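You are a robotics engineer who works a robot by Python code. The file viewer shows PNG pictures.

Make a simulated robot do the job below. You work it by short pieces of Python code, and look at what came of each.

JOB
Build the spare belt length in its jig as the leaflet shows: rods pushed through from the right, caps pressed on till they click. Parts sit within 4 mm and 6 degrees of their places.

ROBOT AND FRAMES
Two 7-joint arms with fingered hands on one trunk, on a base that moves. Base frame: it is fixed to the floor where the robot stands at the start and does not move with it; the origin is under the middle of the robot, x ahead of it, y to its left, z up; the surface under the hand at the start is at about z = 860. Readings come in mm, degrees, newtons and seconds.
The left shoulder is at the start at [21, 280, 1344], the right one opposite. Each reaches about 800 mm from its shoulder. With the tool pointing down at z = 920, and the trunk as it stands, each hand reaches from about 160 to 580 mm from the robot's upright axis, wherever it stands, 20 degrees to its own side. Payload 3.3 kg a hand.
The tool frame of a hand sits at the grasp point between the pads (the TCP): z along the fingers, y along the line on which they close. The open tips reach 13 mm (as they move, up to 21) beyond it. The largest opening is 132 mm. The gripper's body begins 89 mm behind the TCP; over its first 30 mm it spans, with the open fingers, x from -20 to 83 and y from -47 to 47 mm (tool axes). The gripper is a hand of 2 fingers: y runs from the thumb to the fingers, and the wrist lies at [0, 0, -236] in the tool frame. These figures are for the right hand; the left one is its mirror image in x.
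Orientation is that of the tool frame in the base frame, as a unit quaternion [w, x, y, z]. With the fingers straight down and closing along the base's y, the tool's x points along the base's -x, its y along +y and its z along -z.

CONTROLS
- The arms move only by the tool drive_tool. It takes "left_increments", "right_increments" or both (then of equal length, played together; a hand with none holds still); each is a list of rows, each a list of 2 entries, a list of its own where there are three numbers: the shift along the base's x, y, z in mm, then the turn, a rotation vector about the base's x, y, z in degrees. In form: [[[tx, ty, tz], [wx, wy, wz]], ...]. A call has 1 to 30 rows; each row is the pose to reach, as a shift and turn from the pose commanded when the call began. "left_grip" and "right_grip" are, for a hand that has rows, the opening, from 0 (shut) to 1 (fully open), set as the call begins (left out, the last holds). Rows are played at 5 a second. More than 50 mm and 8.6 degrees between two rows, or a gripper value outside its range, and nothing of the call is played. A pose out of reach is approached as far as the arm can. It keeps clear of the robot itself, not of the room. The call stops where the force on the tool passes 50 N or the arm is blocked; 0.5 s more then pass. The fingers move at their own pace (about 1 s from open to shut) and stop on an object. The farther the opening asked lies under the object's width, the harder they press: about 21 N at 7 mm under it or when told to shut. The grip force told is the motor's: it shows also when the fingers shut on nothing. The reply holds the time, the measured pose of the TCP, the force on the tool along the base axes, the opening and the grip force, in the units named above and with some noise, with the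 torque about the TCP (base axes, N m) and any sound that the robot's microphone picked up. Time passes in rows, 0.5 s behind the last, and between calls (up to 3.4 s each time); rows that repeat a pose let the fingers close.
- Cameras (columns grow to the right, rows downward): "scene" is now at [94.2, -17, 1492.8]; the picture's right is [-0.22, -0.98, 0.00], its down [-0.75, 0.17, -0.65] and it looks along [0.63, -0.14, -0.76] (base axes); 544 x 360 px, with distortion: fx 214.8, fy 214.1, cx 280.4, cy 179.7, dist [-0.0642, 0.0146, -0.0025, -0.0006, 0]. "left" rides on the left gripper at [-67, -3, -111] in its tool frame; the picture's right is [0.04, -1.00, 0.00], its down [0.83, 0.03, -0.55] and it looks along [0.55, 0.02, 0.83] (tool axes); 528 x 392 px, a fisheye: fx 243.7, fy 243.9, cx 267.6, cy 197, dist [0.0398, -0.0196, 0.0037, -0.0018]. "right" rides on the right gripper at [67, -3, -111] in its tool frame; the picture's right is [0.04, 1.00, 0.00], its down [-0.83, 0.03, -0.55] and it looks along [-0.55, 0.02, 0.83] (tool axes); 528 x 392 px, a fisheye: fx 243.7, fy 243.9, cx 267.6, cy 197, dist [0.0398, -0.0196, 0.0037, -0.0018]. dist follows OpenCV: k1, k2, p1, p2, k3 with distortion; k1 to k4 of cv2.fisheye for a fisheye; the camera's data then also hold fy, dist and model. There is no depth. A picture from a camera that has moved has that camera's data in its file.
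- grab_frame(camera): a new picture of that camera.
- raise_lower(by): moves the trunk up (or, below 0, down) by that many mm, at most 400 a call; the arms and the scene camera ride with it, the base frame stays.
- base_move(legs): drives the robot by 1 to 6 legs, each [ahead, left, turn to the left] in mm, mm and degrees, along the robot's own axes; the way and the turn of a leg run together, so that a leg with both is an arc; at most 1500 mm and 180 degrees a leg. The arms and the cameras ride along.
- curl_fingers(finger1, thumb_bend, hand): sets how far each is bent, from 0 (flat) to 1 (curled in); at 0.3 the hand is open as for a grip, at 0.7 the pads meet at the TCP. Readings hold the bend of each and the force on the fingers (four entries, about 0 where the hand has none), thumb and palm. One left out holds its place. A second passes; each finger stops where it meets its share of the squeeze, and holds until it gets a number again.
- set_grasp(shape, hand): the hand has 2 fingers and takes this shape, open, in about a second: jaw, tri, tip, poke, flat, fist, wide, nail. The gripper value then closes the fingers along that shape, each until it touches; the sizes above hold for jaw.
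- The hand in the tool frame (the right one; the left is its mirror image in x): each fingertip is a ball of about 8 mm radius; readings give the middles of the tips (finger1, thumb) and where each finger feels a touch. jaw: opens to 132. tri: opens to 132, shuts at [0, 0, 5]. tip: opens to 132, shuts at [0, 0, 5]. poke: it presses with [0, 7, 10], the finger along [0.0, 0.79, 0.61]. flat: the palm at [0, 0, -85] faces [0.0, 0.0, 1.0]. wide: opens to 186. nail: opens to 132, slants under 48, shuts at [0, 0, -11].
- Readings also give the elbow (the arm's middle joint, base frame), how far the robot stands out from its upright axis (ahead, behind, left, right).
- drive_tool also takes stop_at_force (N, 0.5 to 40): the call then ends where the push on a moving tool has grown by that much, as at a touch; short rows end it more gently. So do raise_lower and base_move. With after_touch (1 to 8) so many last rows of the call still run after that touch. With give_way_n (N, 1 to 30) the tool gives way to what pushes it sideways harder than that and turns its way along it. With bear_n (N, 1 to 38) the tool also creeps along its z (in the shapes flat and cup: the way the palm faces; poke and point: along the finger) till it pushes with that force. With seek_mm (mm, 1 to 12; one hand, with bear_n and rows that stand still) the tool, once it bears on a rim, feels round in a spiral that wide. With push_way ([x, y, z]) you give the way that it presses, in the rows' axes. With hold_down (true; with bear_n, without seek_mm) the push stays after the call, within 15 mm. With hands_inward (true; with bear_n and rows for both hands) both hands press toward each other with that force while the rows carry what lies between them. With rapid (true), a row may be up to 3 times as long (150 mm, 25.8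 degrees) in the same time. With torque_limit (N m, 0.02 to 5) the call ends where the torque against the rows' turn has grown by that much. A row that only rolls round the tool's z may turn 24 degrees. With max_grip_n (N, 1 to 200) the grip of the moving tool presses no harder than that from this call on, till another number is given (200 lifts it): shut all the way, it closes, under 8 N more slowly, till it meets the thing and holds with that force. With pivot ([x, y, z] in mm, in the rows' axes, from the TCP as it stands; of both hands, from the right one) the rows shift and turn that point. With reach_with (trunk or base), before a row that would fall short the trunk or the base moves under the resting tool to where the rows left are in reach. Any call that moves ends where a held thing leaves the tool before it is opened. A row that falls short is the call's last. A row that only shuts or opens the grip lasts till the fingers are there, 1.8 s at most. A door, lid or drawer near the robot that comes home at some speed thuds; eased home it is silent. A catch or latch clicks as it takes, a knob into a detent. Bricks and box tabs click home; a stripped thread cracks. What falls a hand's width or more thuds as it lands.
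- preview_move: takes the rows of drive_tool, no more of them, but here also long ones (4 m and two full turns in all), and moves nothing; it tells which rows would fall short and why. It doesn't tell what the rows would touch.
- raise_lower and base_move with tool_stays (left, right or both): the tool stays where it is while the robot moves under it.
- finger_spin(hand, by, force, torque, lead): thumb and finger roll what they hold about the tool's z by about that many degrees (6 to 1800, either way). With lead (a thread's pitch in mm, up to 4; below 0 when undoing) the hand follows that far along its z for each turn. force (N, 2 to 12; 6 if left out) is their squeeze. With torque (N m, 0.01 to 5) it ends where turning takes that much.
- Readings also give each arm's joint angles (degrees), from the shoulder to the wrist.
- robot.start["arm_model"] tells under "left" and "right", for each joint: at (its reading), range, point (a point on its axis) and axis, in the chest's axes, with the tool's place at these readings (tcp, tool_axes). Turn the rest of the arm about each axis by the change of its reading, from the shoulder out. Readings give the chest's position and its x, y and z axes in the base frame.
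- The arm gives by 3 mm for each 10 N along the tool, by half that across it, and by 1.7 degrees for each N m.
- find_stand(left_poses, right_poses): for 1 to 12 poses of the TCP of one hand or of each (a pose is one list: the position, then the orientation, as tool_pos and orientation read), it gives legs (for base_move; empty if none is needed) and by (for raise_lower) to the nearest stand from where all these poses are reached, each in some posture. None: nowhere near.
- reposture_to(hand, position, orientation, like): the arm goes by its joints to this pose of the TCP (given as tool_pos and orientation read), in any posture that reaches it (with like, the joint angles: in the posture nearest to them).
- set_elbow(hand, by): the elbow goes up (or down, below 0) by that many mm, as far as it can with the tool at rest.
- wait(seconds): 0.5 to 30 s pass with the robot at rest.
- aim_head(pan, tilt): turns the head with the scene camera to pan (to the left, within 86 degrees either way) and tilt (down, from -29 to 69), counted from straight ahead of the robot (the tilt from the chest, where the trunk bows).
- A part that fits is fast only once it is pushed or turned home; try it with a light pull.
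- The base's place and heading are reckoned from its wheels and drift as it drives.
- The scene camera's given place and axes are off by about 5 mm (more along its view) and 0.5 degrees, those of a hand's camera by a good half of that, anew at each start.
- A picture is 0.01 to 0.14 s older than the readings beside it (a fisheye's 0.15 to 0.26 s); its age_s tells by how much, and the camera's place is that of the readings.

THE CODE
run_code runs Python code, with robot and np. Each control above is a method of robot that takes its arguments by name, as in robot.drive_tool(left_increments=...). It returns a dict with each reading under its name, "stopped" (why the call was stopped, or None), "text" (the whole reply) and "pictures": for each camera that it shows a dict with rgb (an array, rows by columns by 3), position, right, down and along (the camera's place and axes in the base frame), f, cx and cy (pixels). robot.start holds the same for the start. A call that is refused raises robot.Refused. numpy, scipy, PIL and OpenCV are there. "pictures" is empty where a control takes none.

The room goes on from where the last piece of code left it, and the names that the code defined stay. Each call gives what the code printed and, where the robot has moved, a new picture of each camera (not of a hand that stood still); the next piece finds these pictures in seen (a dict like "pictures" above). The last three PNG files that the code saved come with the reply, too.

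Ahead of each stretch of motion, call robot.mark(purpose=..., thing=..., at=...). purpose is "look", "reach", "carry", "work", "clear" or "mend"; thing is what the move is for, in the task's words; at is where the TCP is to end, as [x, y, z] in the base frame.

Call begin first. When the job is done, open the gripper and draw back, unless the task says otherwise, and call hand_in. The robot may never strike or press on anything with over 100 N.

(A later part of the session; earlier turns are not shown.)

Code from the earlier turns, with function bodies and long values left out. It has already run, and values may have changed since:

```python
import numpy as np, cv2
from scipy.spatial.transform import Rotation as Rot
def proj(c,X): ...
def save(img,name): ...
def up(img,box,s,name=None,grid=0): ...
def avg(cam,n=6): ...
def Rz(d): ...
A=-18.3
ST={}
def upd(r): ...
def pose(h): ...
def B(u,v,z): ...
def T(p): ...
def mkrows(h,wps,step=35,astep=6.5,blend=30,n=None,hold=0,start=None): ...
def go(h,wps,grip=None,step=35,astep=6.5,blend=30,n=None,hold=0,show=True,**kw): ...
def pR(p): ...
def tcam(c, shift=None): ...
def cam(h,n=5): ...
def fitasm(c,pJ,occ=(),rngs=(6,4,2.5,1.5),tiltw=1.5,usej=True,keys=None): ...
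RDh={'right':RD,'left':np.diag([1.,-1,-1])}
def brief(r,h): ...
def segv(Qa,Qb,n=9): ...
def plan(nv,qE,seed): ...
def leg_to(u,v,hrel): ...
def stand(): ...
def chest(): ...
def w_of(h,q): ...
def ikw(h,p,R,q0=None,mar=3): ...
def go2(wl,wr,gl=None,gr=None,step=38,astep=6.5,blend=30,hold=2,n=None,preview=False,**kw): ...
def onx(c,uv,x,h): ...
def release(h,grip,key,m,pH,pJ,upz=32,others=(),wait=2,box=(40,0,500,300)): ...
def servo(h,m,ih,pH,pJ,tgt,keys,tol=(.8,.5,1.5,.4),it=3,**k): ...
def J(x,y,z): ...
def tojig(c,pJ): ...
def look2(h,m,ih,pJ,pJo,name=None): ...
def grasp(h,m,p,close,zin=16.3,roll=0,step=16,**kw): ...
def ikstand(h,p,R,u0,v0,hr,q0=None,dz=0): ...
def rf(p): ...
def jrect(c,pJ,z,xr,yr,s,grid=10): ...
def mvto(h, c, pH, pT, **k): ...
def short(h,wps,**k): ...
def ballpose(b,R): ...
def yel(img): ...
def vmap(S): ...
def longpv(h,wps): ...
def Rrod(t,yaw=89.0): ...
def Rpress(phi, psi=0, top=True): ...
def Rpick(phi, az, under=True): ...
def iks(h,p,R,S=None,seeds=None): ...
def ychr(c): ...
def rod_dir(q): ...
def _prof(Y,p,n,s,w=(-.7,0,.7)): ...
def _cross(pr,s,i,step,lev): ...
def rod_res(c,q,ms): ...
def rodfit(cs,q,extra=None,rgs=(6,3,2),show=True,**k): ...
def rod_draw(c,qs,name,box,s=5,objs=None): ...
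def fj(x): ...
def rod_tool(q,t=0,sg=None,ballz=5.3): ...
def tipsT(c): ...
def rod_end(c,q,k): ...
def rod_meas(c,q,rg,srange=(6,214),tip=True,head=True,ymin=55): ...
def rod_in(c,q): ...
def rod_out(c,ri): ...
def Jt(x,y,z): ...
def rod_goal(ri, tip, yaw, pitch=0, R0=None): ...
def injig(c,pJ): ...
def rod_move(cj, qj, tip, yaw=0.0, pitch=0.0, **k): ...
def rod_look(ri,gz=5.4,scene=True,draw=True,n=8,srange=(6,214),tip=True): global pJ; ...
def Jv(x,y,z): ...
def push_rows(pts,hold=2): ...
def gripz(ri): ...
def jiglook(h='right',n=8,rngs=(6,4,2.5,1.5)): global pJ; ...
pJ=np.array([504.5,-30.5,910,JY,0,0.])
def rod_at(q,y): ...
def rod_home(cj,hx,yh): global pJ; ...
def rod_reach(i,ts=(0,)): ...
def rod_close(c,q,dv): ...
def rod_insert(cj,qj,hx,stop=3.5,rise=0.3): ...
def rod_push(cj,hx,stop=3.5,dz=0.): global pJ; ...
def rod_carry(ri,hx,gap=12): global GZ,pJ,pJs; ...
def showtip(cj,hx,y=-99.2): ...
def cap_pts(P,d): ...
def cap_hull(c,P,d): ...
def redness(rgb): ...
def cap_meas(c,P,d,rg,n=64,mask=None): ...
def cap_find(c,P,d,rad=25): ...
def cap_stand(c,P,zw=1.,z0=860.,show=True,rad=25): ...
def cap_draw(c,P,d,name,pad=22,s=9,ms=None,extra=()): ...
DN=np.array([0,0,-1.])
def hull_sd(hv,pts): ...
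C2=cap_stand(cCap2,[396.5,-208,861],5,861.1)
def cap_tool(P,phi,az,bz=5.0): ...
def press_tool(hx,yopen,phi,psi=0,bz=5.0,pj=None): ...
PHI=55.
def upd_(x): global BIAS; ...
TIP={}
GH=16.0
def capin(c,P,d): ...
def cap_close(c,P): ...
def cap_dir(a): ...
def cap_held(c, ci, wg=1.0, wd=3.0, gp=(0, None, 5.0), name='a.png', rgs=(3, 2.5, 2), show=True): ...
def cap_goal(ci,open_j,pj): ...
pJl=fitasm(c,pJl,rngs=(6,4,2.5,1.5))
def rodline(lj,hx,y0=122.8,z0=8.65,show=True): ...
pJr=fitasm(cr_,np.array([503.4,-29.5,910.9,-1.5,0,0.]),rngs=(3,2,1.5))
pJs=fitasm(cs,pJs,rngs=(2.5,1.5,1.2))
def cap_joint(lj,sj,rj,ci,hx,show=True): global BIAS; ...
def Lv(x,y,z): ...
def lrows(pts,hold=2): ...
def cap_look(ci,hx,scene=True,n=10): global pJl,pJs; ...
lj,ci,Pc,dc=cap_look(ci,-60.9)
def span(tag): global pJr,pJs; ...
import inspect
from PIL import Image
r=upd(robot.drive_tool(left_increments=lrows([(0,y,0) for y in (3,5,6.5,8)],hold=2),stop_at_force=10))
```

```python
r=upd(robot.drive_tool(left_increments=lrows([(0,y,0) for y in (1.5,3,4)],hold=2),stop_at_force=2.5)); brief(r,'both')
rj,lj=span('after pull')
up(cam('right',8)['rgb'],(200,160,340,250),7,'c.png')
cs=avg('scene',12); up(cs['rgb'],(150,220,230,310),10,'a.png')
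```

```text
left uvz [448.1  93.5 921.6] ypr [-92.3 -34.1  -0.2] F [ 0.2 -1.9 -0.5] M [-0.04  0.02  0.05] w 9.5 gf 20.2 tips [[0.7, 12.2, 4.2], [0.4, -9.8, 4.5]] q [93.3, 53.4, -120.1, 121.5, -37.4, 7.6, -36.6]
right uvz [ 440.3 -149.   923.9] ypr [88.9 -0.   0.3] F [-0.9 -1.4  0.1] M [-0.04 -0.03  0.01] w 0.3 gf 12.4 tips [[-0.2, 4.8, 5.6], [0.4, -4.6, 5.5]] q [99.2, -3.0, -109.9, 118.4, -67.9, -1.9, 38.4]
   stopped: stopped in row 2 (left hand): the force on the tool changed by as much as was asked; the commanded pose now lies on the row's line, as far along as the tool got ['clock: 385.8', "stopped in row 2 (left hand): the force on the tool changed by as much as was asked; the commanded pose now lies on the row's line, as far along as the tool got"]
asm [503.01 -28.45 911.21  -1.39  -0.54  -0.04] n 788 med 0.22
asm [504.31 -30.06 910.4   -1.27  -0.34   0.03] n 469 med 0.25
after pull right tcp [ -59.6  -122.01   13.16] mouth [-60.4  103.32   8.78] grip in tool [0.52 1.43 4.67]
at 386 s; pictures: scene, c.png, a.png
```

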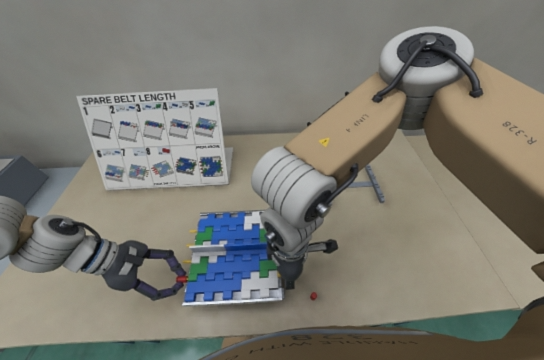

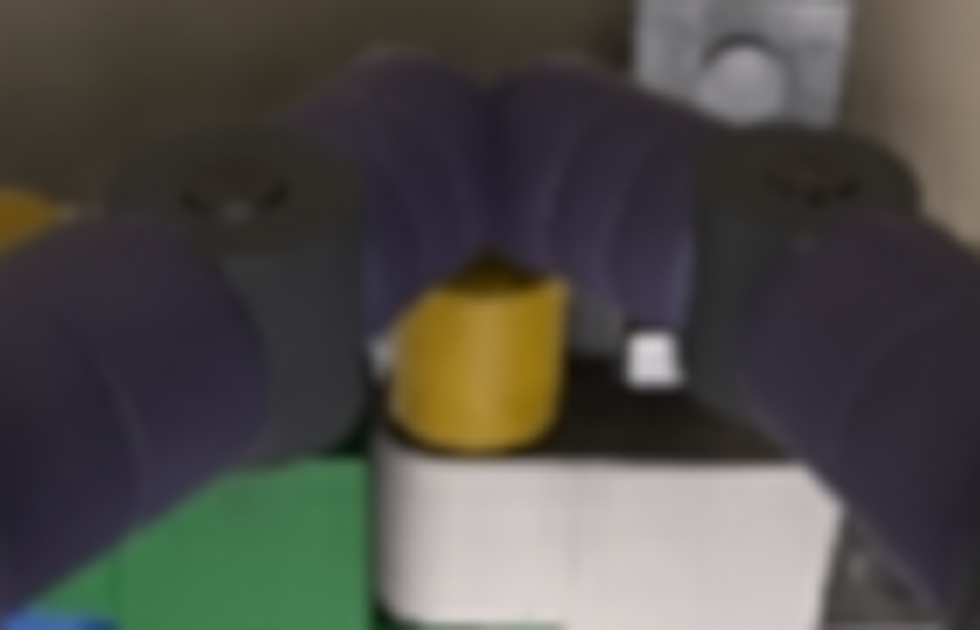

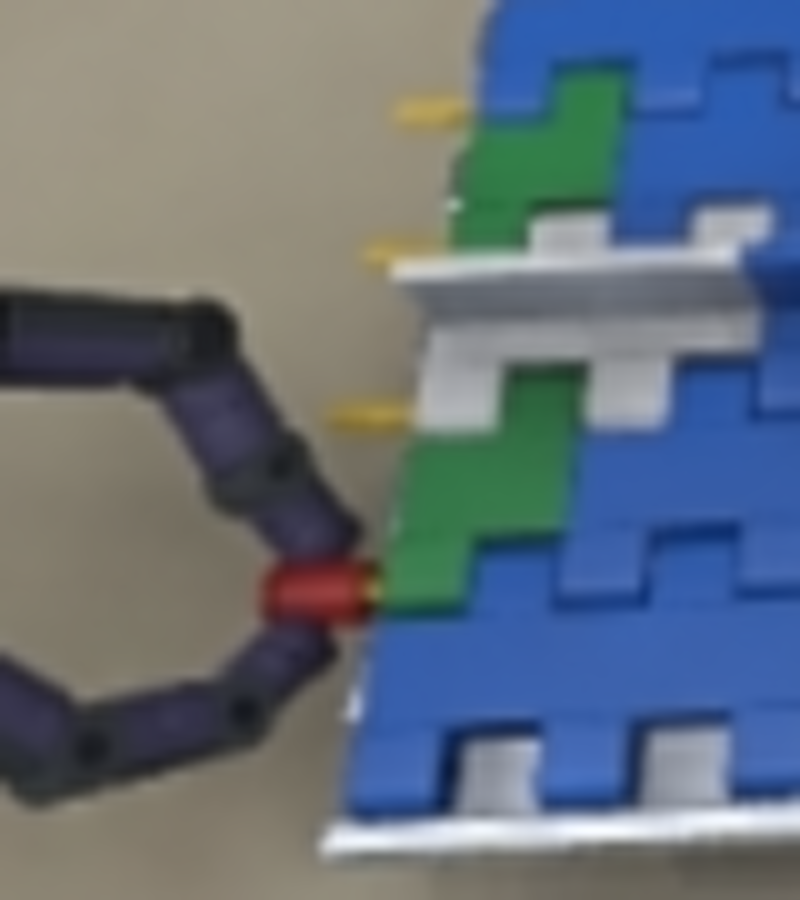

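```python
am=robot.start['arm_model']
for h in ('left','right'):
    m=am[h]; print(h, m if not isinstance(m,dict) else {k:(v if k!='joints' else [(j['at'],j['range']) for j in v]) for k,v in m.items()})
import time
t=time.time(); print(ikw('left',*pose('left')), time.time()-t)
print(RDh)
```

```text
left {'at': [119.45, -8.63, 101.7, 109.51, 73.36, 24.74, -101.58], 'range': [[-66.0, 170.0], [-23.0, 147.0], [-147.0, 147.0], [2.0, 144.0], [-84.0, 84.0], [-115.0, 115.0], [-172.0, 172.0]], 'point': [[15.1, 213.8, 1.0], [15.1, 279.9, 1.0], [90.2, 266.7, 43.8], [271.8, 263.6, 140.6], [282.6, 459.3, 101.0], [312.2, 465.3, 37.0], [312.7, 465.3, -18.0]], 'axis': [[0.0, -1.0, -0.0003], [-0.4949, -0.0002, 0.869], [-0.8591, 0.1501, -0.4892], [-0.4581, 0.2003, 0.866], [-0.886, -0.1818, -0.4266], [-0.2002, 0.9798, -0.0018], [-0.0092, 0.0, 1.0]], 'slides': [False, False, False, False, False, False, False], 'tcp': [314.4, 465.3, -199.4], 'tool_axes': [[-1.0, 0.0004, -0.0092], [0.0004, 1.0, 0.0], [0.0092, 0.0, -1.0]]}
right {'at': [126.22, 29.51, -110.71, 116.04, -74.42, 26.75, 84.59], 'range': [[-66.0, 170.0], [-23.0, 147.0], [-147.0, 147.0], [2.0, 144.0], [-84.0, 84.0], [-115.0, 115.0], [-172.0, 172.0]], 'point': [[15.1, -214.5, 0.9], [15.1, -280.6, 0.9], [76.3, -323.6, 46.0], [235.5, -401.0, 151.0], [302.9, -215.7, 117.2], [335.3, -218.7, 54.3], [335.9, -218.6, -0.7]], 'axis': [[0.0, -1.0, -0.0003], [0.5938, 0.0002, -0.8046], [0.7003, -0.4926, 0.5166], [-0.4153, 0.3075, 0.8561], [0.8841, -0.0852, 0.4594], [0.0948, 0.9955, 0.0022], [0.0107, 0.0012, -0.9999]], 'slides': [False, False, False, False, False, False, False], 'tcp': [337.9, -218.4, -182.0], 'tool_axes': [[-0.9999, 0.0005, -0.0107], [0.0005, 1.0, 0.0012], [0.0107, 0.0012, -0.9999]]}
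(array([  93.3488804 ,   52.75281222, -119.94817561,  120.28643805,  -37.4980127 ,    8.58216797,  -36.61066189]), np.float64(4.171012088349682e-06)) 0.05595588684082031
{'right': array([[-1.,  0.,  0.],
       [ 0.,  1.,  0.],
       [ 0.,  0., -1.]]), 'left': array([[ 1.,  0.,  0.],
       [ 0., -1.,  0.],
       [ 0.,  0., -1.]])}
at 386 s; pictures: none, as the robot has not moved
```

```python
C3=np.array([903,-141,860.]); C4=np.array([888,-189,860.])
ci1=ci
qL=np.array(ST['left_joint angles']); qR=np.array(ST['right_joint angles'])
rng=np.array(am['left']['range'])
def marg(q): return np.minimum(q-rng[:,0],rng[:,1]-q).min()
def press_pose(hx,y=126): return cap_goal(ci1,[hx,y,8.7],pJl)
def back_pose(hx,lean=0,laz=-90,yaw=89):
    # right hand behind the head; wrist leaning toward table azimuth laz
    R0=Rz(A+yaw)@RDh['right']; ax=Rz(A+laz)@np.array([0,1.,0]); R=Rot.from_rotvec(ax*np.radians(lean)).as_matrix()@R0
    tip=B(*(np.array(pJ[:3])+pR([0,0,0,-1.3,0,0])@np.array([hx,-122.5,8.0])))
    return tip-5*R[:,2],R
print(T(back_pose(-20,30,-90)[0]-236*back_pose(-20,30,-90)[1][:,2]).round(0))
t=time.time()
for S in [(195,-150,-20,0),(195,-150,-30,0),(195,-150,-40,0),(195,-220,-20,0),(195,-220,-30,0),(195,-150,-30,-60),(195,-220,-20,-60),(195,-100,-40,-60)]:
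    out=[]
    def tst(h,p,R,q0):
        q,e=ikstand(h,p,R,*S[:3],q0,S[3]); return 'X%.0f'%e if e>.5 else 'ok%.0f'%marg(q)
    print(S)
    print('  press',[tst('left',*press_pose(hx),qL) for hx in (-20,60)],'back',[(l,tst('right',*back_pose(hx,l,-130),qR)) for hx in (-20,60) for l in (0,25)])
    print('  c3',[(az,tst('left',*cap_tool(C3,55,az),qL)) for az in (-10,-30,-50)],'c4',[(az,tst('left',*cap_tool(C4,55,az),qL)) for az in (-10,-30,-50)])
    print('  c2',[(az,tst('left',*cap_tool(C2,55,az),qL)) for az in (-160,180,165)])
print(time.time()-t)
```

```text
[ 481. -272. 1128.]
(195, -150, -20, 0)
  press ['ok10', 'ok26'] back [(0, 'X29'), (25, 'ok12'), (0, 'X46'), (25, 'ok10')]
  c3 [(-10, 'ok26'), (-30, 'ok17'), (-50, 'ok7')] c4 [(-10, 'ok29'), (-30, 'ok13'), (-50, 'ok10')]
  c2 [(-160, 'ok16'), (180, 'ok12'), (165, 'X6')]
(195, -150, -30, 0)
  press ['ok7', 'ok20'] back [(0, 'X54'), (25, 'ok7'), (0, 'X76'), (25, 'X3')]
  c3 [(-10, 'ok4'), (-30, 'ok3'), (-50, 'ok3')] c4 [(-10, 'ok22'), (-30, 'ok13'), (-50, 'ok7')]
  c2 [(-160, 'ok25'), (180, 'ok10'), (165, 'ok8')]
(195, -150, -40, 0)
  press ['ok7', 'ok17'] back [(0, 'X79'), (25, 'X6'), (0, 'X105'), (25, 'X33')]
  c3 [(-10, 'ok3'), (-30, 'ok3'), (-50, 'ok3')] c4 [(-10, 'ok3'), (-30, 'ok3'), (-50, 'ok3')]
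  c2 [(-160, 'ok32'), (180, 'ok21'), (165, 'ok9')]
(195, -220, -20, 0)
  press ['ok21', 'ok27'] back [(0, 'X66'), (25, 'X2'), (0, 'X80'), (25, 'X10')]
  c3 [(-10, 'ok20'), (-30, 'ok11'), (-50, 'ok7')] c4 [(-10, 'ok21'), (-30, 'ok12'), (-50, 'ok6')]
  c2 [(-160, 'ok22'), (180, 'ok7'), (165, 'ok5')]
(195, -220, -30, 0)
  press ['ok18', 'ok30'] back [(0, 'X90'), (25, 'X21'), (0, 'X109'), (25, 'X38')]
  c3 [(-10, 'ok3'), (-30, 'ok3'), (-50, 'ok3')] c4 [(-10, 'ok4'), (-30, 'ok3'), (-50, 'ok3')]
  c2 [(-160, 'ok29'), (180, 'ok18'), (165, 'ok10')]
(195, -150, -30, -60)
  press ['X8', 'ok14'] back [(0, 'X54'), (25, 'ok6'), (0, 'X75'), (25, 'X3')]
  c3 [(-10, 'ok16'), (-30, 'ok16'), (-50, 'ok6')] c4 [(-10, 'ok25'), (-30, 'ok9'), (-50, 'ok3')]
  c2 [(-160, 'ok24'), (180, 'ok11'), (165, 'ok3')]
(195, -220, -20, -60)
  press ['ok13', 'ok9'] back [(0, 'X65'), (25, 'X6'), (0, 'X80'), (25, 'X11')]
  c3 [(-10, 'ok21'), (-30, 'ok7'), (-50, 'ok3')] c4 [(-10, 'ok20'), (-30, 'ok17'), (-50, 'ok7')]
  c2 [(-160, 'ok25'), (180, 'ok8'), (165, 'ok8')]
(195, -100, -40, -60)
  press ['X32', 'ok4'] back [(0, 'X55'), (25, 'ok8'), (0, 'X83'), (25, 'X11')]
  c3 [(-10, 'ok3'), (-30, 'ok3'), (-50, 'ok3')] c4 [(-10, 'ok17'), (-30, 'ok8'), (-50, 'ok6')]
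  c2 [(-160, 'ok29'), (180, 'ok15'), (165, 'ok4')]
31.577560663223267
at 386 s; pictures: none, as the robot has not moved
```

```python
def lift(pr,dz=0,back=0): return (pr[0]+[0,0,dz]-back*pr[1][:,2],pr[1])
def pvS(S,h,wps):
    f=vmap(S); return longpv(h,[f(T(p),R) for p,R in wps])
for S in [(195,-150,-20),(195,-150,-14),(195,-130,-20),(195,-180,-14)]:
    print(S)
    print('  press',pvS(S,'left',[lift(press_pose(-20,140),30),press_pose(-20),press_pose(-20,102),press_pose(20),press_pose(60),press_pose(60,102)]))
    for l in (15,25,35):
        print('  back',l,pvS(S,'right',[lift(back_pose(-20,l,-120),30),back_pose(-20,l,-120),back_pose(20,l,-120),back_pose(60,l,-120)]))
    for az in (-15,-30):
        print('  c3',az,pvS(S,'left',[lift(press_pose(-20,140),80),lift(cap_tool(C3,55,az),30,40),cap_tool(C3,55,az),cap_tool(C4,55,az),lift(cap_tool(C3,55,az),60,40),lift(press_pose(-20,140),80),press_pose(-20)]))
    for az in (-165,180,170):
        print('  c2',az,pvS(S,'left',[lift(press_pose(-20,140),80),lift(cap_tool(C2,55,az),60,20),cap_tool(C2,55,az),lift(cap_tool(C2,55,az),80,0),lift(press_pose(-20,140),80),press_pose(-20)]))
```

```text
(195, -150, -20)
  press every row is in reach
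  back 15 right hand would fall short: row 4 (row 4: the arm would meet the robot's body; short by 30.0 mm and 0.0 degrees; no clear posture reaches the last pose from here; it doe
  back 25 every row is in reach
  back 35 every row is in reach
  c3 -15 every row is in reach
  c3 -30 every row is in reach
  c2 -165 left hand would fall short: row 2, 3, 4, 5, 6 (row 2: joint 4 at its end (1 is at the shoulder); short by 329.0 mm and 124.0 degrees; another posture of the arm reaches t
  c2 180 left hand would fall short: row 2, 3, 4, 5, 6 (row 2: joint 4 at its end (1 is at the shoulder); short by 337.0 mm and 116.0 degrees; another posture of the arm reaches t
  c2 170 left hand would fall short: row 2, 3, 4, 5 (row 2: joint 4 at its end (1 is at the shoulder); short by 341.0 mm and 111.0 degrees; another posture of the arm reaches the 
(195, -150, -14)
  press every row is in reach
  back 15 every row is in reach
  back 25 every row is in reach
  back 35 every row is in reach
  c3 -15 every row is in reach
  c3 -30 every row is in reach
  c2 -165 every row is in reach
  c2 180 left hand would fall short: row 5 (row 5: joint 3, 4 at its end (1 is at the shoulder); short by 66.0 mm and 23.0 degrees; another posture of the arm reaches the last pos
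  c2 170 left hand would fall short: row 2, 3, 4, 5 (row 2: joint 3, 4 at its end (1 is at the shoulder); short by 301.0 mm and 97.0 degrees; another posture of the arm reaches th
(195, -130, -20)
  press every row is in reach
  back 15 every row is in reach
  back 25 every row is in reach
  back 35 every row is in reach
  c3 -15 every row is in reach
  c3 -30 every row is in reach
  c2 -165 left hand would fall short: row 2, 3, 4, 5 (row 2: joint 4 at its end (1 is at the shoulder); short by 343.0 mm and 129.0 degrees; another posture of the arm reaches the 
  c2 180 left hand would fall short: row 2, 3, 4, 5, 6 (row 2: joint 4 at its end (1 is at the shoulder); short by 348.0 mm and 120.0 degrees; another posture of the arm reaches t
  c2 170 left hand would fall short: row 2, 3, 4, 5 (row 2: joint 4 at its end (1 is at the shoulder); short by 352.0 mm and 114.0 degrees; another posture of the arm reaches the 
(195, -180, -14)
  press every row is in reach
  back 15 right hand would fall short: row 4 (row 4: the arm would meet the robot's body; short by 23.0 mm and 0.0 degrees; the last pose is in reach with the trunk moved by -300.0
  back 25 every row is in reach
  back 35 every row is in reach
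  c3 -15 every row is in reach
  c3 -30 every row is in reach
  c2 -165 every row is in reach
  c2 180 every row is in reach
  c2 170 left hand would fall short: row 2, 3, 5 (row 2: the arm would meet the robot's body; short by 13.0 mm and 4.0 degrees; another posture of the arm reaches the last pose; w
at 386 s; pictures: scene
```

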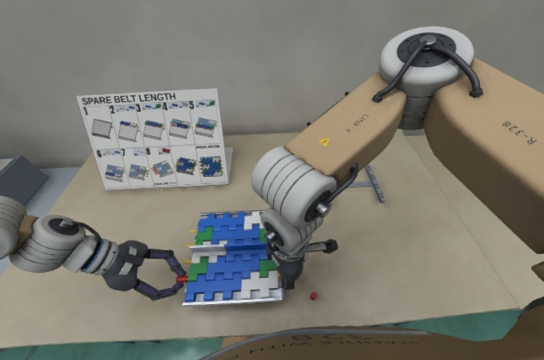

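```python
from scipy.spatial.transform import Slerp
def sl(R0,R1,t): return Slerp([0,1],Rot.from_matrix([R0,R1]))(t).as_matrix()
def c2path(az,phi=55,via=((500,60,985),(500,-90,1000),(450,-205,965))):
    a=press_pose(-20,145); g=cap_tool(C2,phi,az)
    w=[(B(*via[0]),sl(a[1],g[1],.25)),(B(*via[1]),sl(a[1],g[1],.7)),(B(*via[2]),g[1]),lift(g,8,38),g]
    return w
for S in [(195,-170,-15),(195,-190,-15),(195,-170,-20),(195,-200,-20),(195,-220,-15)]:
    print(S)
    for az in (170,165):
        w=c2path(az); 
        print('  c2',az,pvS(S,'left',[lift(press_pose(-20,145),20)]+w+[lift(w[-1],50)]+w[2::-1]+[press_pose(-20,140),press_pose(-20,102)]))
    for l in (25,35):
        print('  back',l,pvS(S,'right',[lift(back_pose(-20,l,-120),30),back_pose(-20,l,-120),back_pose(20,l,-120),back_pose(60,l,-120)]))
    print('  c3',pvS(S,'left',[lift(press_pose(-20,140),80),lift(cap_tool(C3,55,-20),30,40),cap_tool(C3,55,-20),cap_tool(C4,55,-20),lift(cap_tool(C3,55,-20),60,40),lift(press_pose(-20,140),80),press_pose(20),press_pose(60,102)]))
print([T(p-236*R[:,2]).round(0) for p,R in c2path(168)])
```

```text
(195, -170, -15)
  c2 170 left hand would fall short: row 4, 5, 6 (row 4: the arm would meet the robot's body; short by 28.0 mm and 7.0 degrees; another posture of the arm reaches the last pose; w
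  c2 165 left hand would fall short: row 4, 5, 6, 7, 8, 9 (row 4: the arm would meet the robot's body; short by 44.0 mm and 11.0 degrees; another posture of the arm reaches the la
  back 25 every row is in reach
  back 35 every row is in reach
  c3 every row is in reach
(195, -190, -15)
  c2 170 left hand would fall short: row 4, 5 (row 4: the arm would meet the robot's body; short by 6.0 mm and 1.0 degrees; another posture of the arm reaches the last pose; with 
  c2 165 left hand would fall short: row 4, 5, 6, 8 (row 4: the arm would meet the robot's body; short by 29.0 mm and 7.0 degrees; another posture of the arm reaches the last pose
  back 25 every row is in reach
  back 35 every row is in reach
  c3 every row is in reach
(195, -170, -20)
  c2 170 every row is in reach
  c2 165 left hand would fall short: row 5 (row 5: the arm would meet the robot's body; short by 50.0 mm and 0.0 degrees; another posture of the arm reaches the last pose; with re
  back 25 every row is in reach
  back 35 every row is in reach
  c3 every row is in reach
(195, -200, -20)
  c2 170 every row is in reach
  c2 165 every row is in reach
  back 25 right hand would fall short: row 4 (row 4: the arm would meet the robot's body; short by 40.0 mm and 0.0 degrees; the last pose is in reach with the trunk moved by -350.0
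  back 35 every row is in reach
  c3 every row is in reach
(195, -220, -15)
  c2 170 every row is in reach
  c2 165 left hand would fall short: row 5 (row 5: the arm would meet the robot's body; short by 39.0 mm and 0.0 degrees; another posture of the arm reaches the last pose; with re
  back 25 right hand would fall short: row 4 (row 4: the arm would meet the robot's body; short by 19.0 mm and 0.0 degrees; the last pose is in reach with the trunk moved by -50.0 
  back 35 every row is in reach
  c3 every row is in reach
[array([ 534.,  118., 1211.]), array([ 627., -119., 1197.]), array([ 639., -245., 1100.]), array([ 620., -255., 1045.]), array([ 590., -249., 1015.])]
at 386 s; pictures: scene
```

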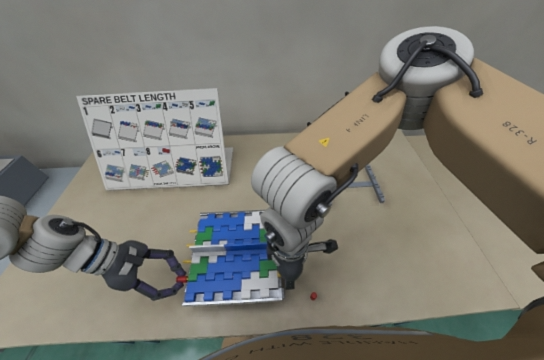

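```python
robot.mark(purpose='work',thing='first cap pressed home after the pull',at=[float(x) for x in pose('left')[0]+Lv(0,-3.3,0)])
rr=[[[float(a) for a in Jv(*p)],[0,0,0]] for p in [(0,-6,0),(0,-12,5),(0,-16,15),(0,-16,15)]]
r=upd(robot.drive_tool(left_increments=lrows([(0,-1.5,0),(0,-3.3,0)],hold=2),right_increments=rr)); brief(r,'both')
cl_=cam('left',10); p=np.array(pJl); p[4:]=0; p=fitasm(cl_,p,rngs=(4,2.5,1.5)); lj=injig(cl_,p); c2_=cap_held(cl_,ci,name=None,show=False); print('mouth',(lj['tp']+lj['tR']@c2_[0]).round(2))
pl,Rl=pose('left'); pr,Rr=pose('right')
wl=[(pl,None),(pl-Rl[:,2]*14+Lv(0,4,0),None),(pl+Lv(5,22,45),None),(pl+Lv(10,15,75),None)]
wr=[(pr+Jv(0,-15,25),None)]
print(mkrows('left',wl[1:],step=22,blend=8))
```

```text
left uvz [447.9  91.3 921.5] ypr [-92.3 -34.1  -0.2] F [ 0.5  0.2 -1. ] M [0.01 0.   0.04] w 9.5 gf 19.9 tips [[0.7, 12.2, 4.2], [0.4, -9.8, 4.5]] q [93.2, 52.8, -119.8, 121.7, -37.4, 7.2, -35.9]
right uvz [ 440.1 -167.1  939.3] ypr [88.9 -0.2  0.1] F [ 0.1  0.3 -0.5] M [0.01 0.   0.03] w 0.3 gf 11.7 tips [[-0.2, 4.8, 5.6], [0.0, -5.4, 4.0]] q [101.3, 0.4, -108.3, 123.5, -68.6, -1.0, 40.1]
   stopped: None ['clock: 386.7']
asm [504.02 -29.19 910.28  -1.28  -0.33  -0.04] n 464 med 0.26
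mouth [-60.46 100.35   8.91]
[[[3.0491321012618755, 8.030589547364123, 8.622147636259001], [2.477917050833796e-15, 6.179046550991982e-15, 8.13024781345503e-15]], [[7.827754575743825, 14.746908561419296, 26.968544015066527], [2.477917050833796e-15, 6.179046550991982e-15, 8.13024781345503e-15]], [[12.049333893028233, 17.973287974406468, 46.43922349536024], [2.477917050833796e-15, 6.179046550991982e-15, 8.13024781345503e-15]], [[13.78857211152615, 13.18574174250945, 66.13074469159824], [2.477917050833796e-15, 6.179046550991982e-15, 8.13024781345503e-15]], [[14.480510922613632, 10.738473048812288, 75.0], [2.477917050833796e-15, 6.179046550991982e-15, 8.13024781345503e-15]]]
at 387 s; pictures: scene, right, left
```

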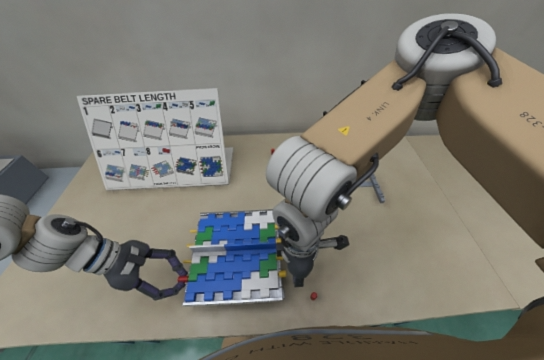

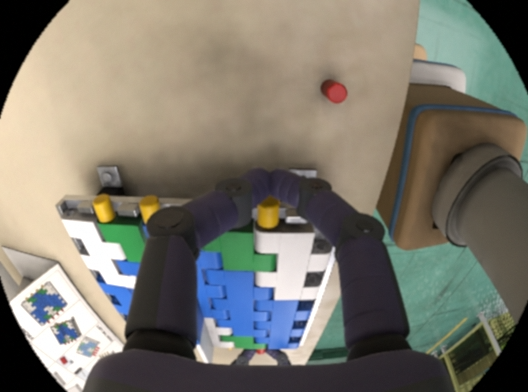

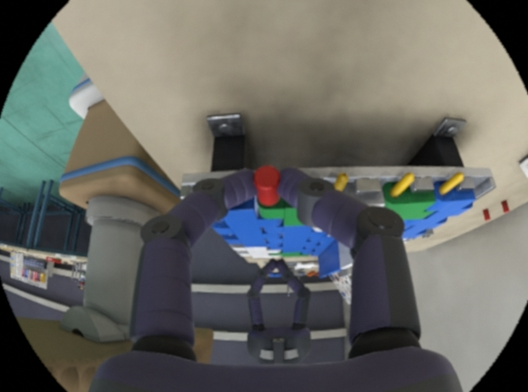

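```python
cr_=cam('right',12); pJr=fitasm(cr_,pJr,rngs=(3,2,1.5)); rj=injig(cr_,pJr)
box=(80,165,320,250); s=5
im=up(cr_['rgb'],box,s); f=lambda uv:np.round(((np.asarray(uv)-box[:2]+.5)*s-.5)*16).astype(np.int32)
for hx in (-60,-20,20,60):
    for y in (-100.5,-115.5):
        ring=np.array([[hx+6*np.cos(a),y,8.6+6*np.sin(a)] for a in np.linspace(0,2*np.pi,40)])
        cv2.polylines(im,[f(np.array([proj(rj,X) for X in ring]))],True,(0,255,255),1,cv2.LINE_AA,4)
save(im,'a.png')
up(cr_['rgb'],(235,175,305,245),12,'b.png')
cs=avg('scene',16); up(cs['rgb'],(150,200,320,310),7,'c.png')
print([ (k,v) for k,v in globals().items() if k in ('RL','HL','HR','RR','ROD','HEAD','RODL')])
```

```text
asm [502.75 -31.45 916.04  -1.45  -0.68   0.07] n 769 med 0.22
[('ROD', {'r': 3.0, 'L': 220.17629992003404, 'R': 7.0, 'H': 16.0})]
at 387 s; pictures: a.png, b.png, c.png
```

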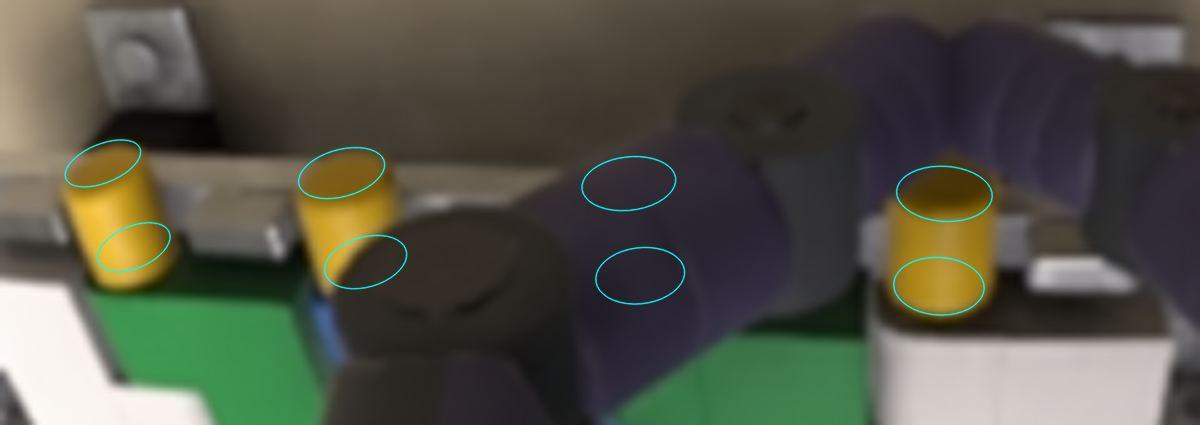

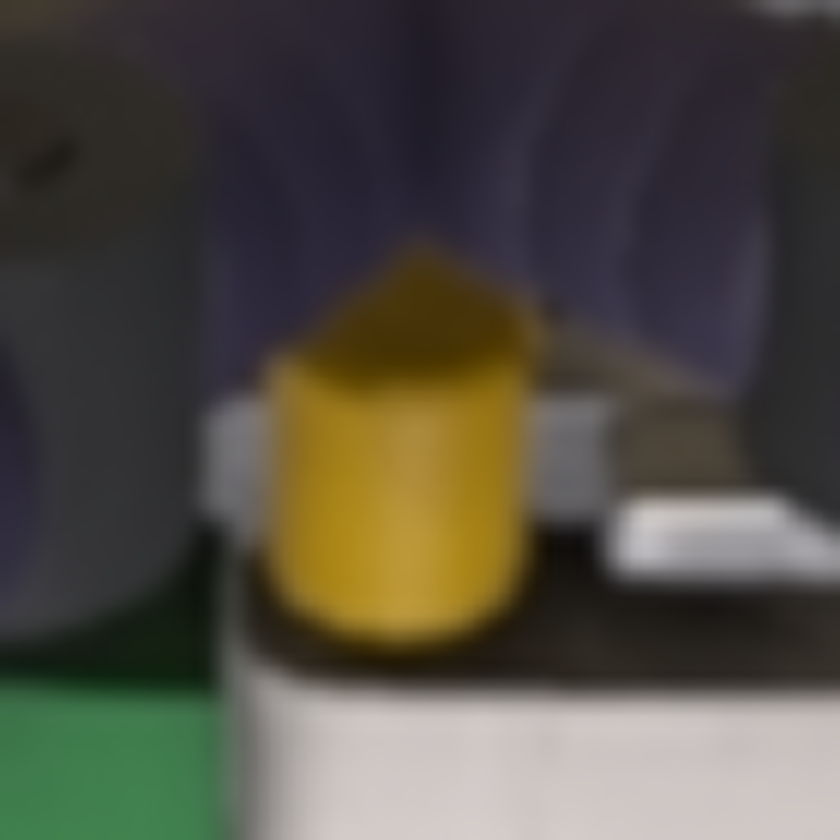

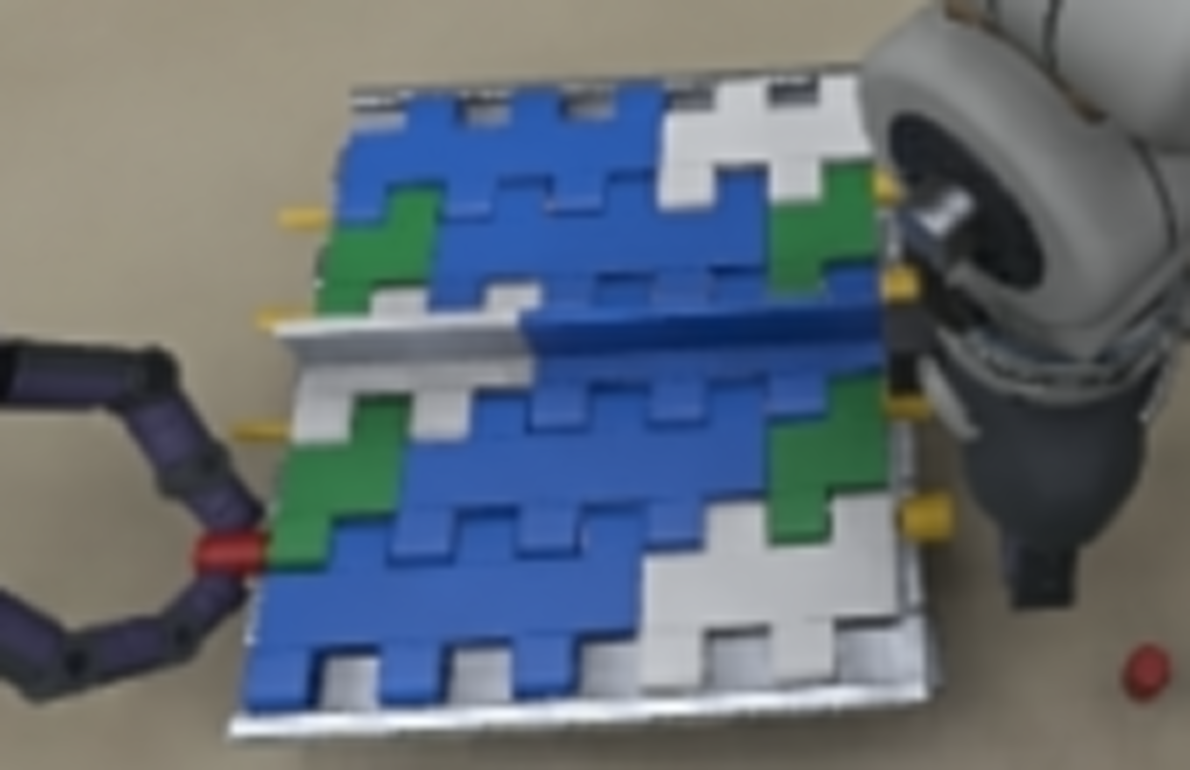

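```python
pl,Rl=pose('left'); pr,Rr=pose('right')
robot.mark(purpose='clear',thing='first cap',at=[float(x) for x in pl+Lv(10,15,75)])
Z3=[0,0,0]
lr=[[[float(a) for a in v],Z3] for v in [Lv(0,1.5,0),Lv(0,4,1),Lv(0,12,9),Lv(3,20,27),Lv(7,20,50),Lv(10,15,75)]]
rr=[[[float(a) for a in Jv(*p)],Z3] for p in [(0,-3,4),(0,-6,8),(0,-9,12),(0,-12,16),(0,-14,19),(0,-15,21)]]
r=upd(robot.drive_tool(left_increments=lr,right_increments=rr,left_grip=0.19)); brief(r,'both')
up(r['pictures']['left']['rgb'],(150,100,400,260),4,'b.png')
print(leg_to(195,-195,-20))
```

```text
left uvz [458.5 107.5 995.4] ypr [-92.4 -34.    0.1] F [-0.  -0.5  0. ] M [0.04 0.03 0.01] w 27.1 gf 0.0 tips [[-0.1, 21.0, 5.0], [0.2, -20.8, 3.3]] q [104.7, 57.5, -114.4, 125.2, -46.5, 17.4, -29.8]
right uvz [ 440.  -182.1  959.8] ypr [88.9 -0.2  0.3] F [ 0.2 -0.3  0.2] M [-0.01 -0.   -0.02] w 0.3 gf 11.8 tips [[-0.2, 4.8, 5.6], [0.0, -5.4, 4.0]] q [104.5, 3.7, -105.9, 128.1, -69.6, 1.8, 41.7]
   stopped: None ['clock: 388.3']
Traceback (most recent call last):
  File "code203", line 8, in <module>
    up(r['pictures']['left']['rgb'],(150,100,400,260),4,'b.png')
       ~~~~~~~~~~~~~^^^^^^^^
KeyError: 'left'
at 388 s; pictures: scene, right, left
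```

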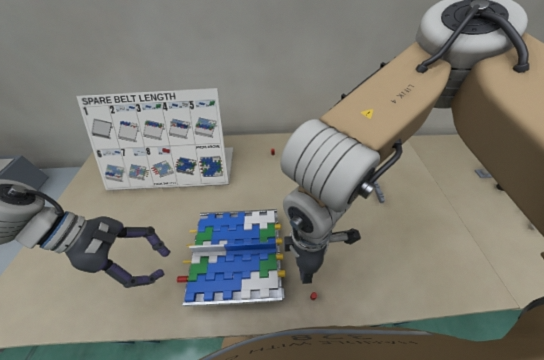

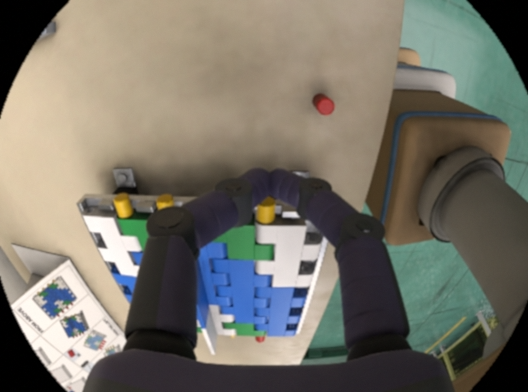

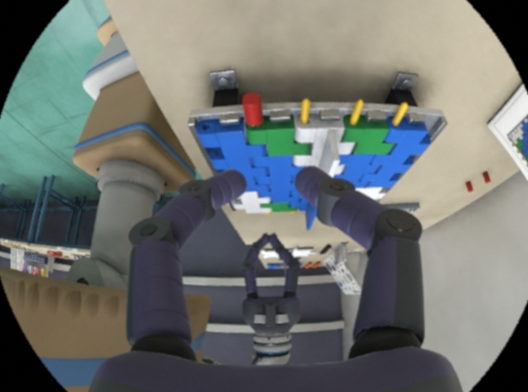

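```python
leg=leg_to(194,-195,-20); print(leg)
robot.mark(purpose='reach',thing='second cap',at=[float(x) for x in cap_tool(C2,55,168)[0]])
r=upd(robot.base_move(legs=[leg])); brief(r,'both'); print(stand(), ST['chest position'], ST['head pan, tilt'])
```

```text
[9.655855536509677, -78.99220891568088, -27.599999999999998]
left uvz [ 535.7 -121.1  993.7] ypr [-120.   -34.1   -0. ] F [-0.  -0.2  0.5] M [-0.02 -0.02 -0.04] w 27.1 gf 0.0 tips [[-0.1, 21.0, 5.0], [0.2, -20.8, 3.3]] q [104.6, 57.5, -114.4, 125.0, -46.4, 17.5, -30.0]
right uvz [ 384.7 -366.7  959. ] ypr [61.1 -0.   0.4] F [-0.4  0.8 -0.1] M [-0.01 -0.01 -0.01] w 0.3 gf 12.1 tips [[-0.2, 4.8, 5.6], [0.0, -5.4, 4.0]] q [104.4, 3.7, -105.9, 128.1, -69.6, 1.8, 41.7]
   stopped: None ['clock: 390.2']
[ 193.2 -195.1  -20. ] [128.2, -250.6, 1271.4] [-12.6, 49.6]
at 390 s; pictures: scene, right, left
```

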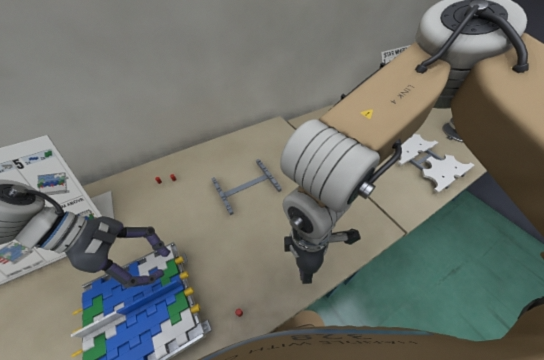

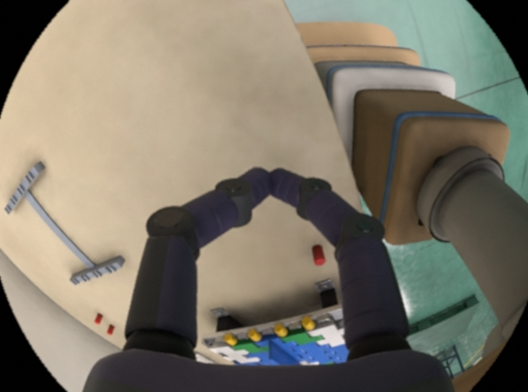

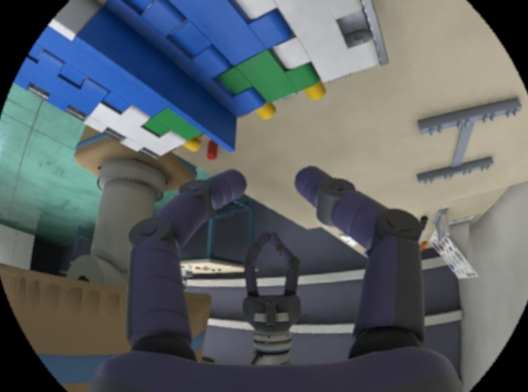

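```python
robot.mark(purpose='look',thing='caps and rod tips',at=[float(x) for x in pose('left')[0]])
r=upd(robot.aim_head(pan=40,tilt=52)); print(ST['head pan, tilt'])
cs=tcam(avg('scene',12)); cl_=cam('left',10); cr_=cam('right',10)
for nm,c in (('scene',cs),('left',cl_),('right',cr_)):
    for P in (C2,C3,C4):
        try: print(nm,proj(c,P+[0,0,12]).round(0),end=' '); cap_stand(c,P,10,860,rad=9)
        except Exception as e: print('err',repr(e)[:60])
pJs=fitasm(cs,pJs,rngs=(5,3,2,1.2))
Image.fromarray(np.asarray(cs['rgb']).astype(np.uint8)).resize((1088,720),Image.LANCZOS).save('a.png')
```

```text
[39.9, 52.0]
scene [311. 291.] cap [ 390.79 -211.34  860.  ] n 64 med 0.67
scene [329. 144.] cap [ 895.29 -147.56  860.  ] n 64 med 0.33
scene [341. 149.] cap [ 879.19 -194.37  860.  ] n 64 med 0.24
left [211. 150.] cap [ 397.33 -209.48  860.  ] n 58 med 0.08
left [ 21177. -12331.] err ValueError('cannot reshape array of size 1 into shape (1,2)'
left [575.  36.] err ValueError('cannot reshape array of size 1 into shape (1,2)'
right [319. 255.] cap [ 397.46 -208.11  860.  ] n 64 med 0.08
right [112. 329.] cap [ 911.02 -143.    860.  ] n 64 med 0.2
right [ 99. 318.] cap [ 894.35 -190.42  860.  ] n 64 med 0.15
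asm [497.74 -33.41 909.79  -1.08  -0.25  -0.35] n 888 med 0.22
at 392 s; pictures: scene, a.png
```

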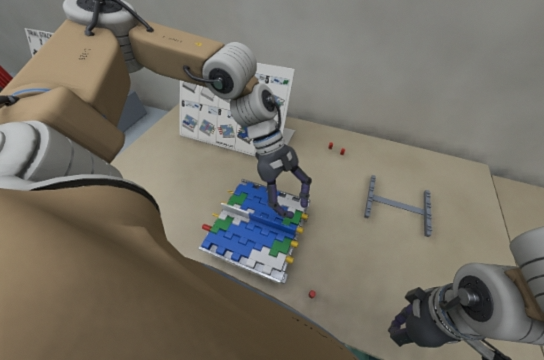

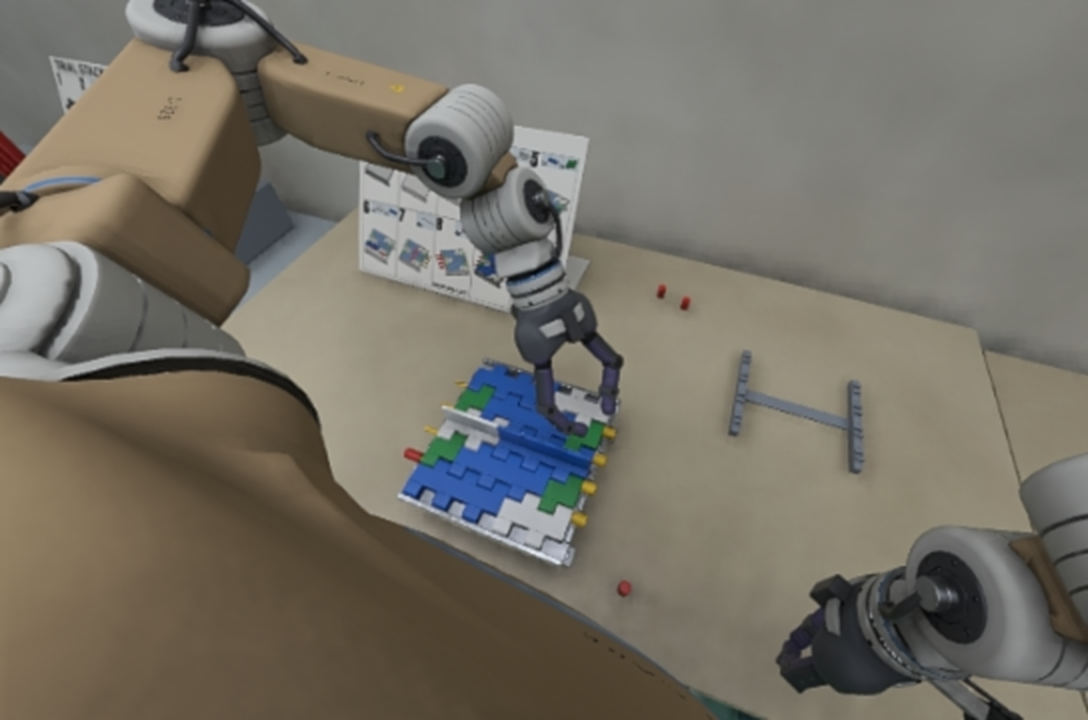

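```python
C2=np.array([397.4,-209.2,860.]); C3=np.array([906,-143.5,860.]); C4=np.array([890,-190.5,860.])
def handpts(h,w=33):
    s=-1 if h=='left' else 1; t=w/2+8
    P=[]
    for sg in (1,-1):
        ch=np.array([[0,sg*t,5],[0,sg*(t+20),-14],[0,sg*(46+w*.12),-42],[0,sg*36,-92]])
        for a,b in zip(ch[:-1],ch[1:]):
            for k in np.linspace(0,1,5): P.append(np.r_[a+(b-a)*k,11 if a[2]<0 else 9])
    P+=[[s*67,0,-111,22],[0,25,-112,26],[0,-25,-112,26],[0,0,-170,42],[0,0,-236,52]]
    return np.array(P,float)
def boxd(X,lo,hi): return np.linalg.norm(np.maximum(np.maximum(np.array(lo)-X,X-np.array(hi)),0),axis=-1)
def clear(h,rows,w=33,cap=None,pj=None):
    pj=pJ if pj is None else pj
    p0,R0=pose(h); HP=handpts(h,w); out=[]
    if cap is not None: HP=np.r_[HP,[np.r_[cap[0]-k*cap[1],8] for k in (2,12,21)]]
    for t,wv in rows:
        R=Rot.from_rotvec(np.radians(wv)).as_matrix()@R0; X=np.array([T(p0+t+R@q[:3]) for q in HP]); J=(X-np.array(pj[:3]))@pR([0,0,0,pj[3],0,0])
        d=np.min([boxd(J,[-108,-107,-50],[108,107,18]),boxd(J,[-4,-100,0],[4,100,47]),boxd(J,[-67,-120,1],[67,127,16])],0)-HP[:,3]
        out.append((int(d.min()),int((X[:,2]-860-HP[:,3]).min())))
    return out
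AZ=166; g=cap_tool(C2,PHI,AZ); R0=pose('left')[1]
wl=[(B(505,-180,992),sl(R0,g[1],.55)),(B(458,-222,945),g[1]),lift(g,8,38)]
rows=mkrows('left',wl,step=35,astep=7.6,blend=30); print(len(rows),clear('left',rows))
print(robot.preview_move(left_increments=mkrows('left',wl+[g],step=35,astep=7.6))['text'][:300])
print(clear('left',mkrows('left',wl+[g],step=35,astep=7.6))[-3:])
```

```text
20 [(24, 119), (25, 117), (26, 115), (28, 113), (32, 112), (38, 110), (38, 109), (37, 107), (36, 105), (35, 103), (35, 100), (35, 97), (32, 94), (30, 89), (30, 85), (28, 77), (26, 70), (23, 62), (19, 48), (17, 36)]
every row is in reach
left fingertips at the last pose, as now bent (base frame): [[300.0, -341.0, 877.0], [323.0, -306.0, 878.0]]
[(18, 41), (13, 17), (12, 7)]
at 392 s; pictures: scene
```

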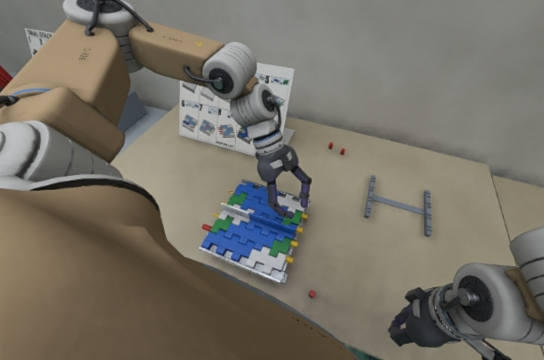

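```python
robot.mark(purpose='reach',thing='second cap',at=[float(x) for x in g[0]])
r=go('left',wl,grip=0.25,step=35,astep=7.6,hold=2)
c=cam('left',10); P=cap_stand(c,C2,10,860.5)
```

```text
left uvz [ 430.5 -219.   909.1] ypr [-14.   55.    0.1] F [ 0.2 -0.  -0.2] M [-0.01 -0.03  0.01] w 34.8 gf 0.1 tips [[0.8, 24.8, 5.1], [-0.7, -25.2, 4.0]] q [85.8, -15.3, -139.4, 53.6, -59.5, 76.3, 74.4]
   stopped: None ['clock: 397.2']
cap [ 396.7  -207.85  860.5 ] n 64 med 0.18
at 397 s; pictures: scene, left
```

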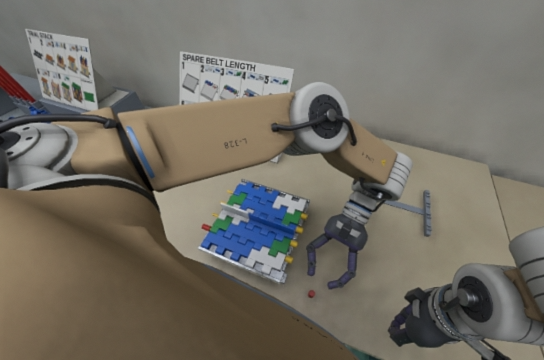

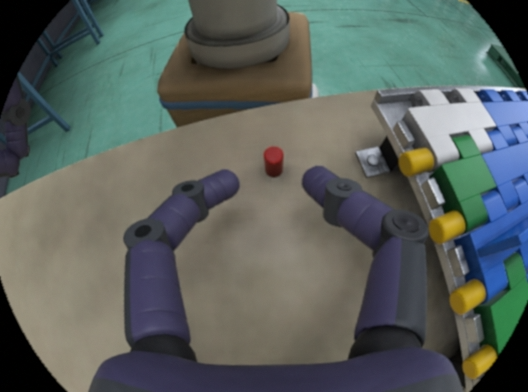

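```python
p=np.array(pJl); p[4:]=0; pj=fitasm(c,p,rngs=(5,3,2,1.5))
P=cap_stand(c,P,10,pj[2]-49)
P0=cap_stand(c,P,0.01,pj[2]-49)
print('c1 in tool',ci1[0]-GH*ci1[1])
```

```text
asm [504.29 -29.46 908.42  -1.66  -0.33   0.59] n 482 med 0.26
cap [ 396.11 -207.68  859.42] n 64 med 0.14
cap [ 395.99 -207.65  859.21] n 64 med 0.14
c1 in tool [0.06870065 1.59278275 4.89087048]
at 397 s; pictures: none, as the robot has not moved
```

```python
g=cap_tool(P,PHI,AZ)
r=go('left',[(g[0]+[0,0,0.5],g[1])],step=16,hold=3,stop_at_force=6)
c=cam('left',10); P=cap_stand(c,P,10,P[2]); print('grip point in tool',capin(c,P+[0,0,GH],DN)[0].round(2))
```

```text
left uvz [ 401.8 -207.5  879.9] ypr [-14.   55.    0.1] F [-0.2 -0.   0.1] M [-0.01 -0.    0.02] w 34.8 gf 0.0 tips [[0.8, 24.8, 5.1], [-0.7, -25.2, 4.0]] q [80.6, -11.5, -132.0, 58.9, -61.7, 64.6, 75.9]
   stopped: None ['clock: 399.7']
cap [ 398.03 -208.03  859.43] n 64 med 0.15
grip point in tool [1.64 1.39 5.45]
at 400 s; pictures: scene, left
```

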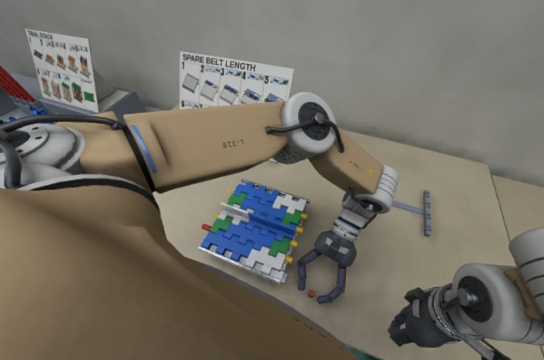

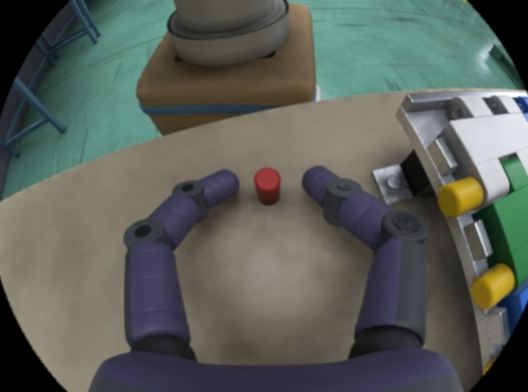

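```python
P0=cap_stand(c,P,0.01,P[2])
ci=capin(c,P,DN); c=cap_close(c,P); ci=(np.array([0,-0.5,5.])+GH*ci[1],ci[1]); ci=cap_held(c,ci)
```

```text
cap [ 398.53 -208.14  860.55] n 64 med 0.1
dv [ 0.1  -1.98 -1.6 ]
left uvz [ 400.  -210.4  878. ] ypr [-14.   55.    0.1] F [ 0.1 -0.   0.2] M [ 0.01 -0.01 -0.03] w 11.6 gf 12.5 tips [[0.2, 13.7, 4.2], [-0.2, -11.6, 3.7]] q [80.3, -12.2, -132.9, 57.6, -61.3, 65.5, 75.7]
   stopped: None ['clock: 401.4']
[[0.4, 7.0, 3.9], [0.0, -5.9, 3.7]]
cap in tool: grip [-0.81  0.53  5.38] open end [12.35  0.42 14.48] phi 55.3 skew -0.4 n 38 med 0.12
at 401 s; pictures: scene, left, a.png
```

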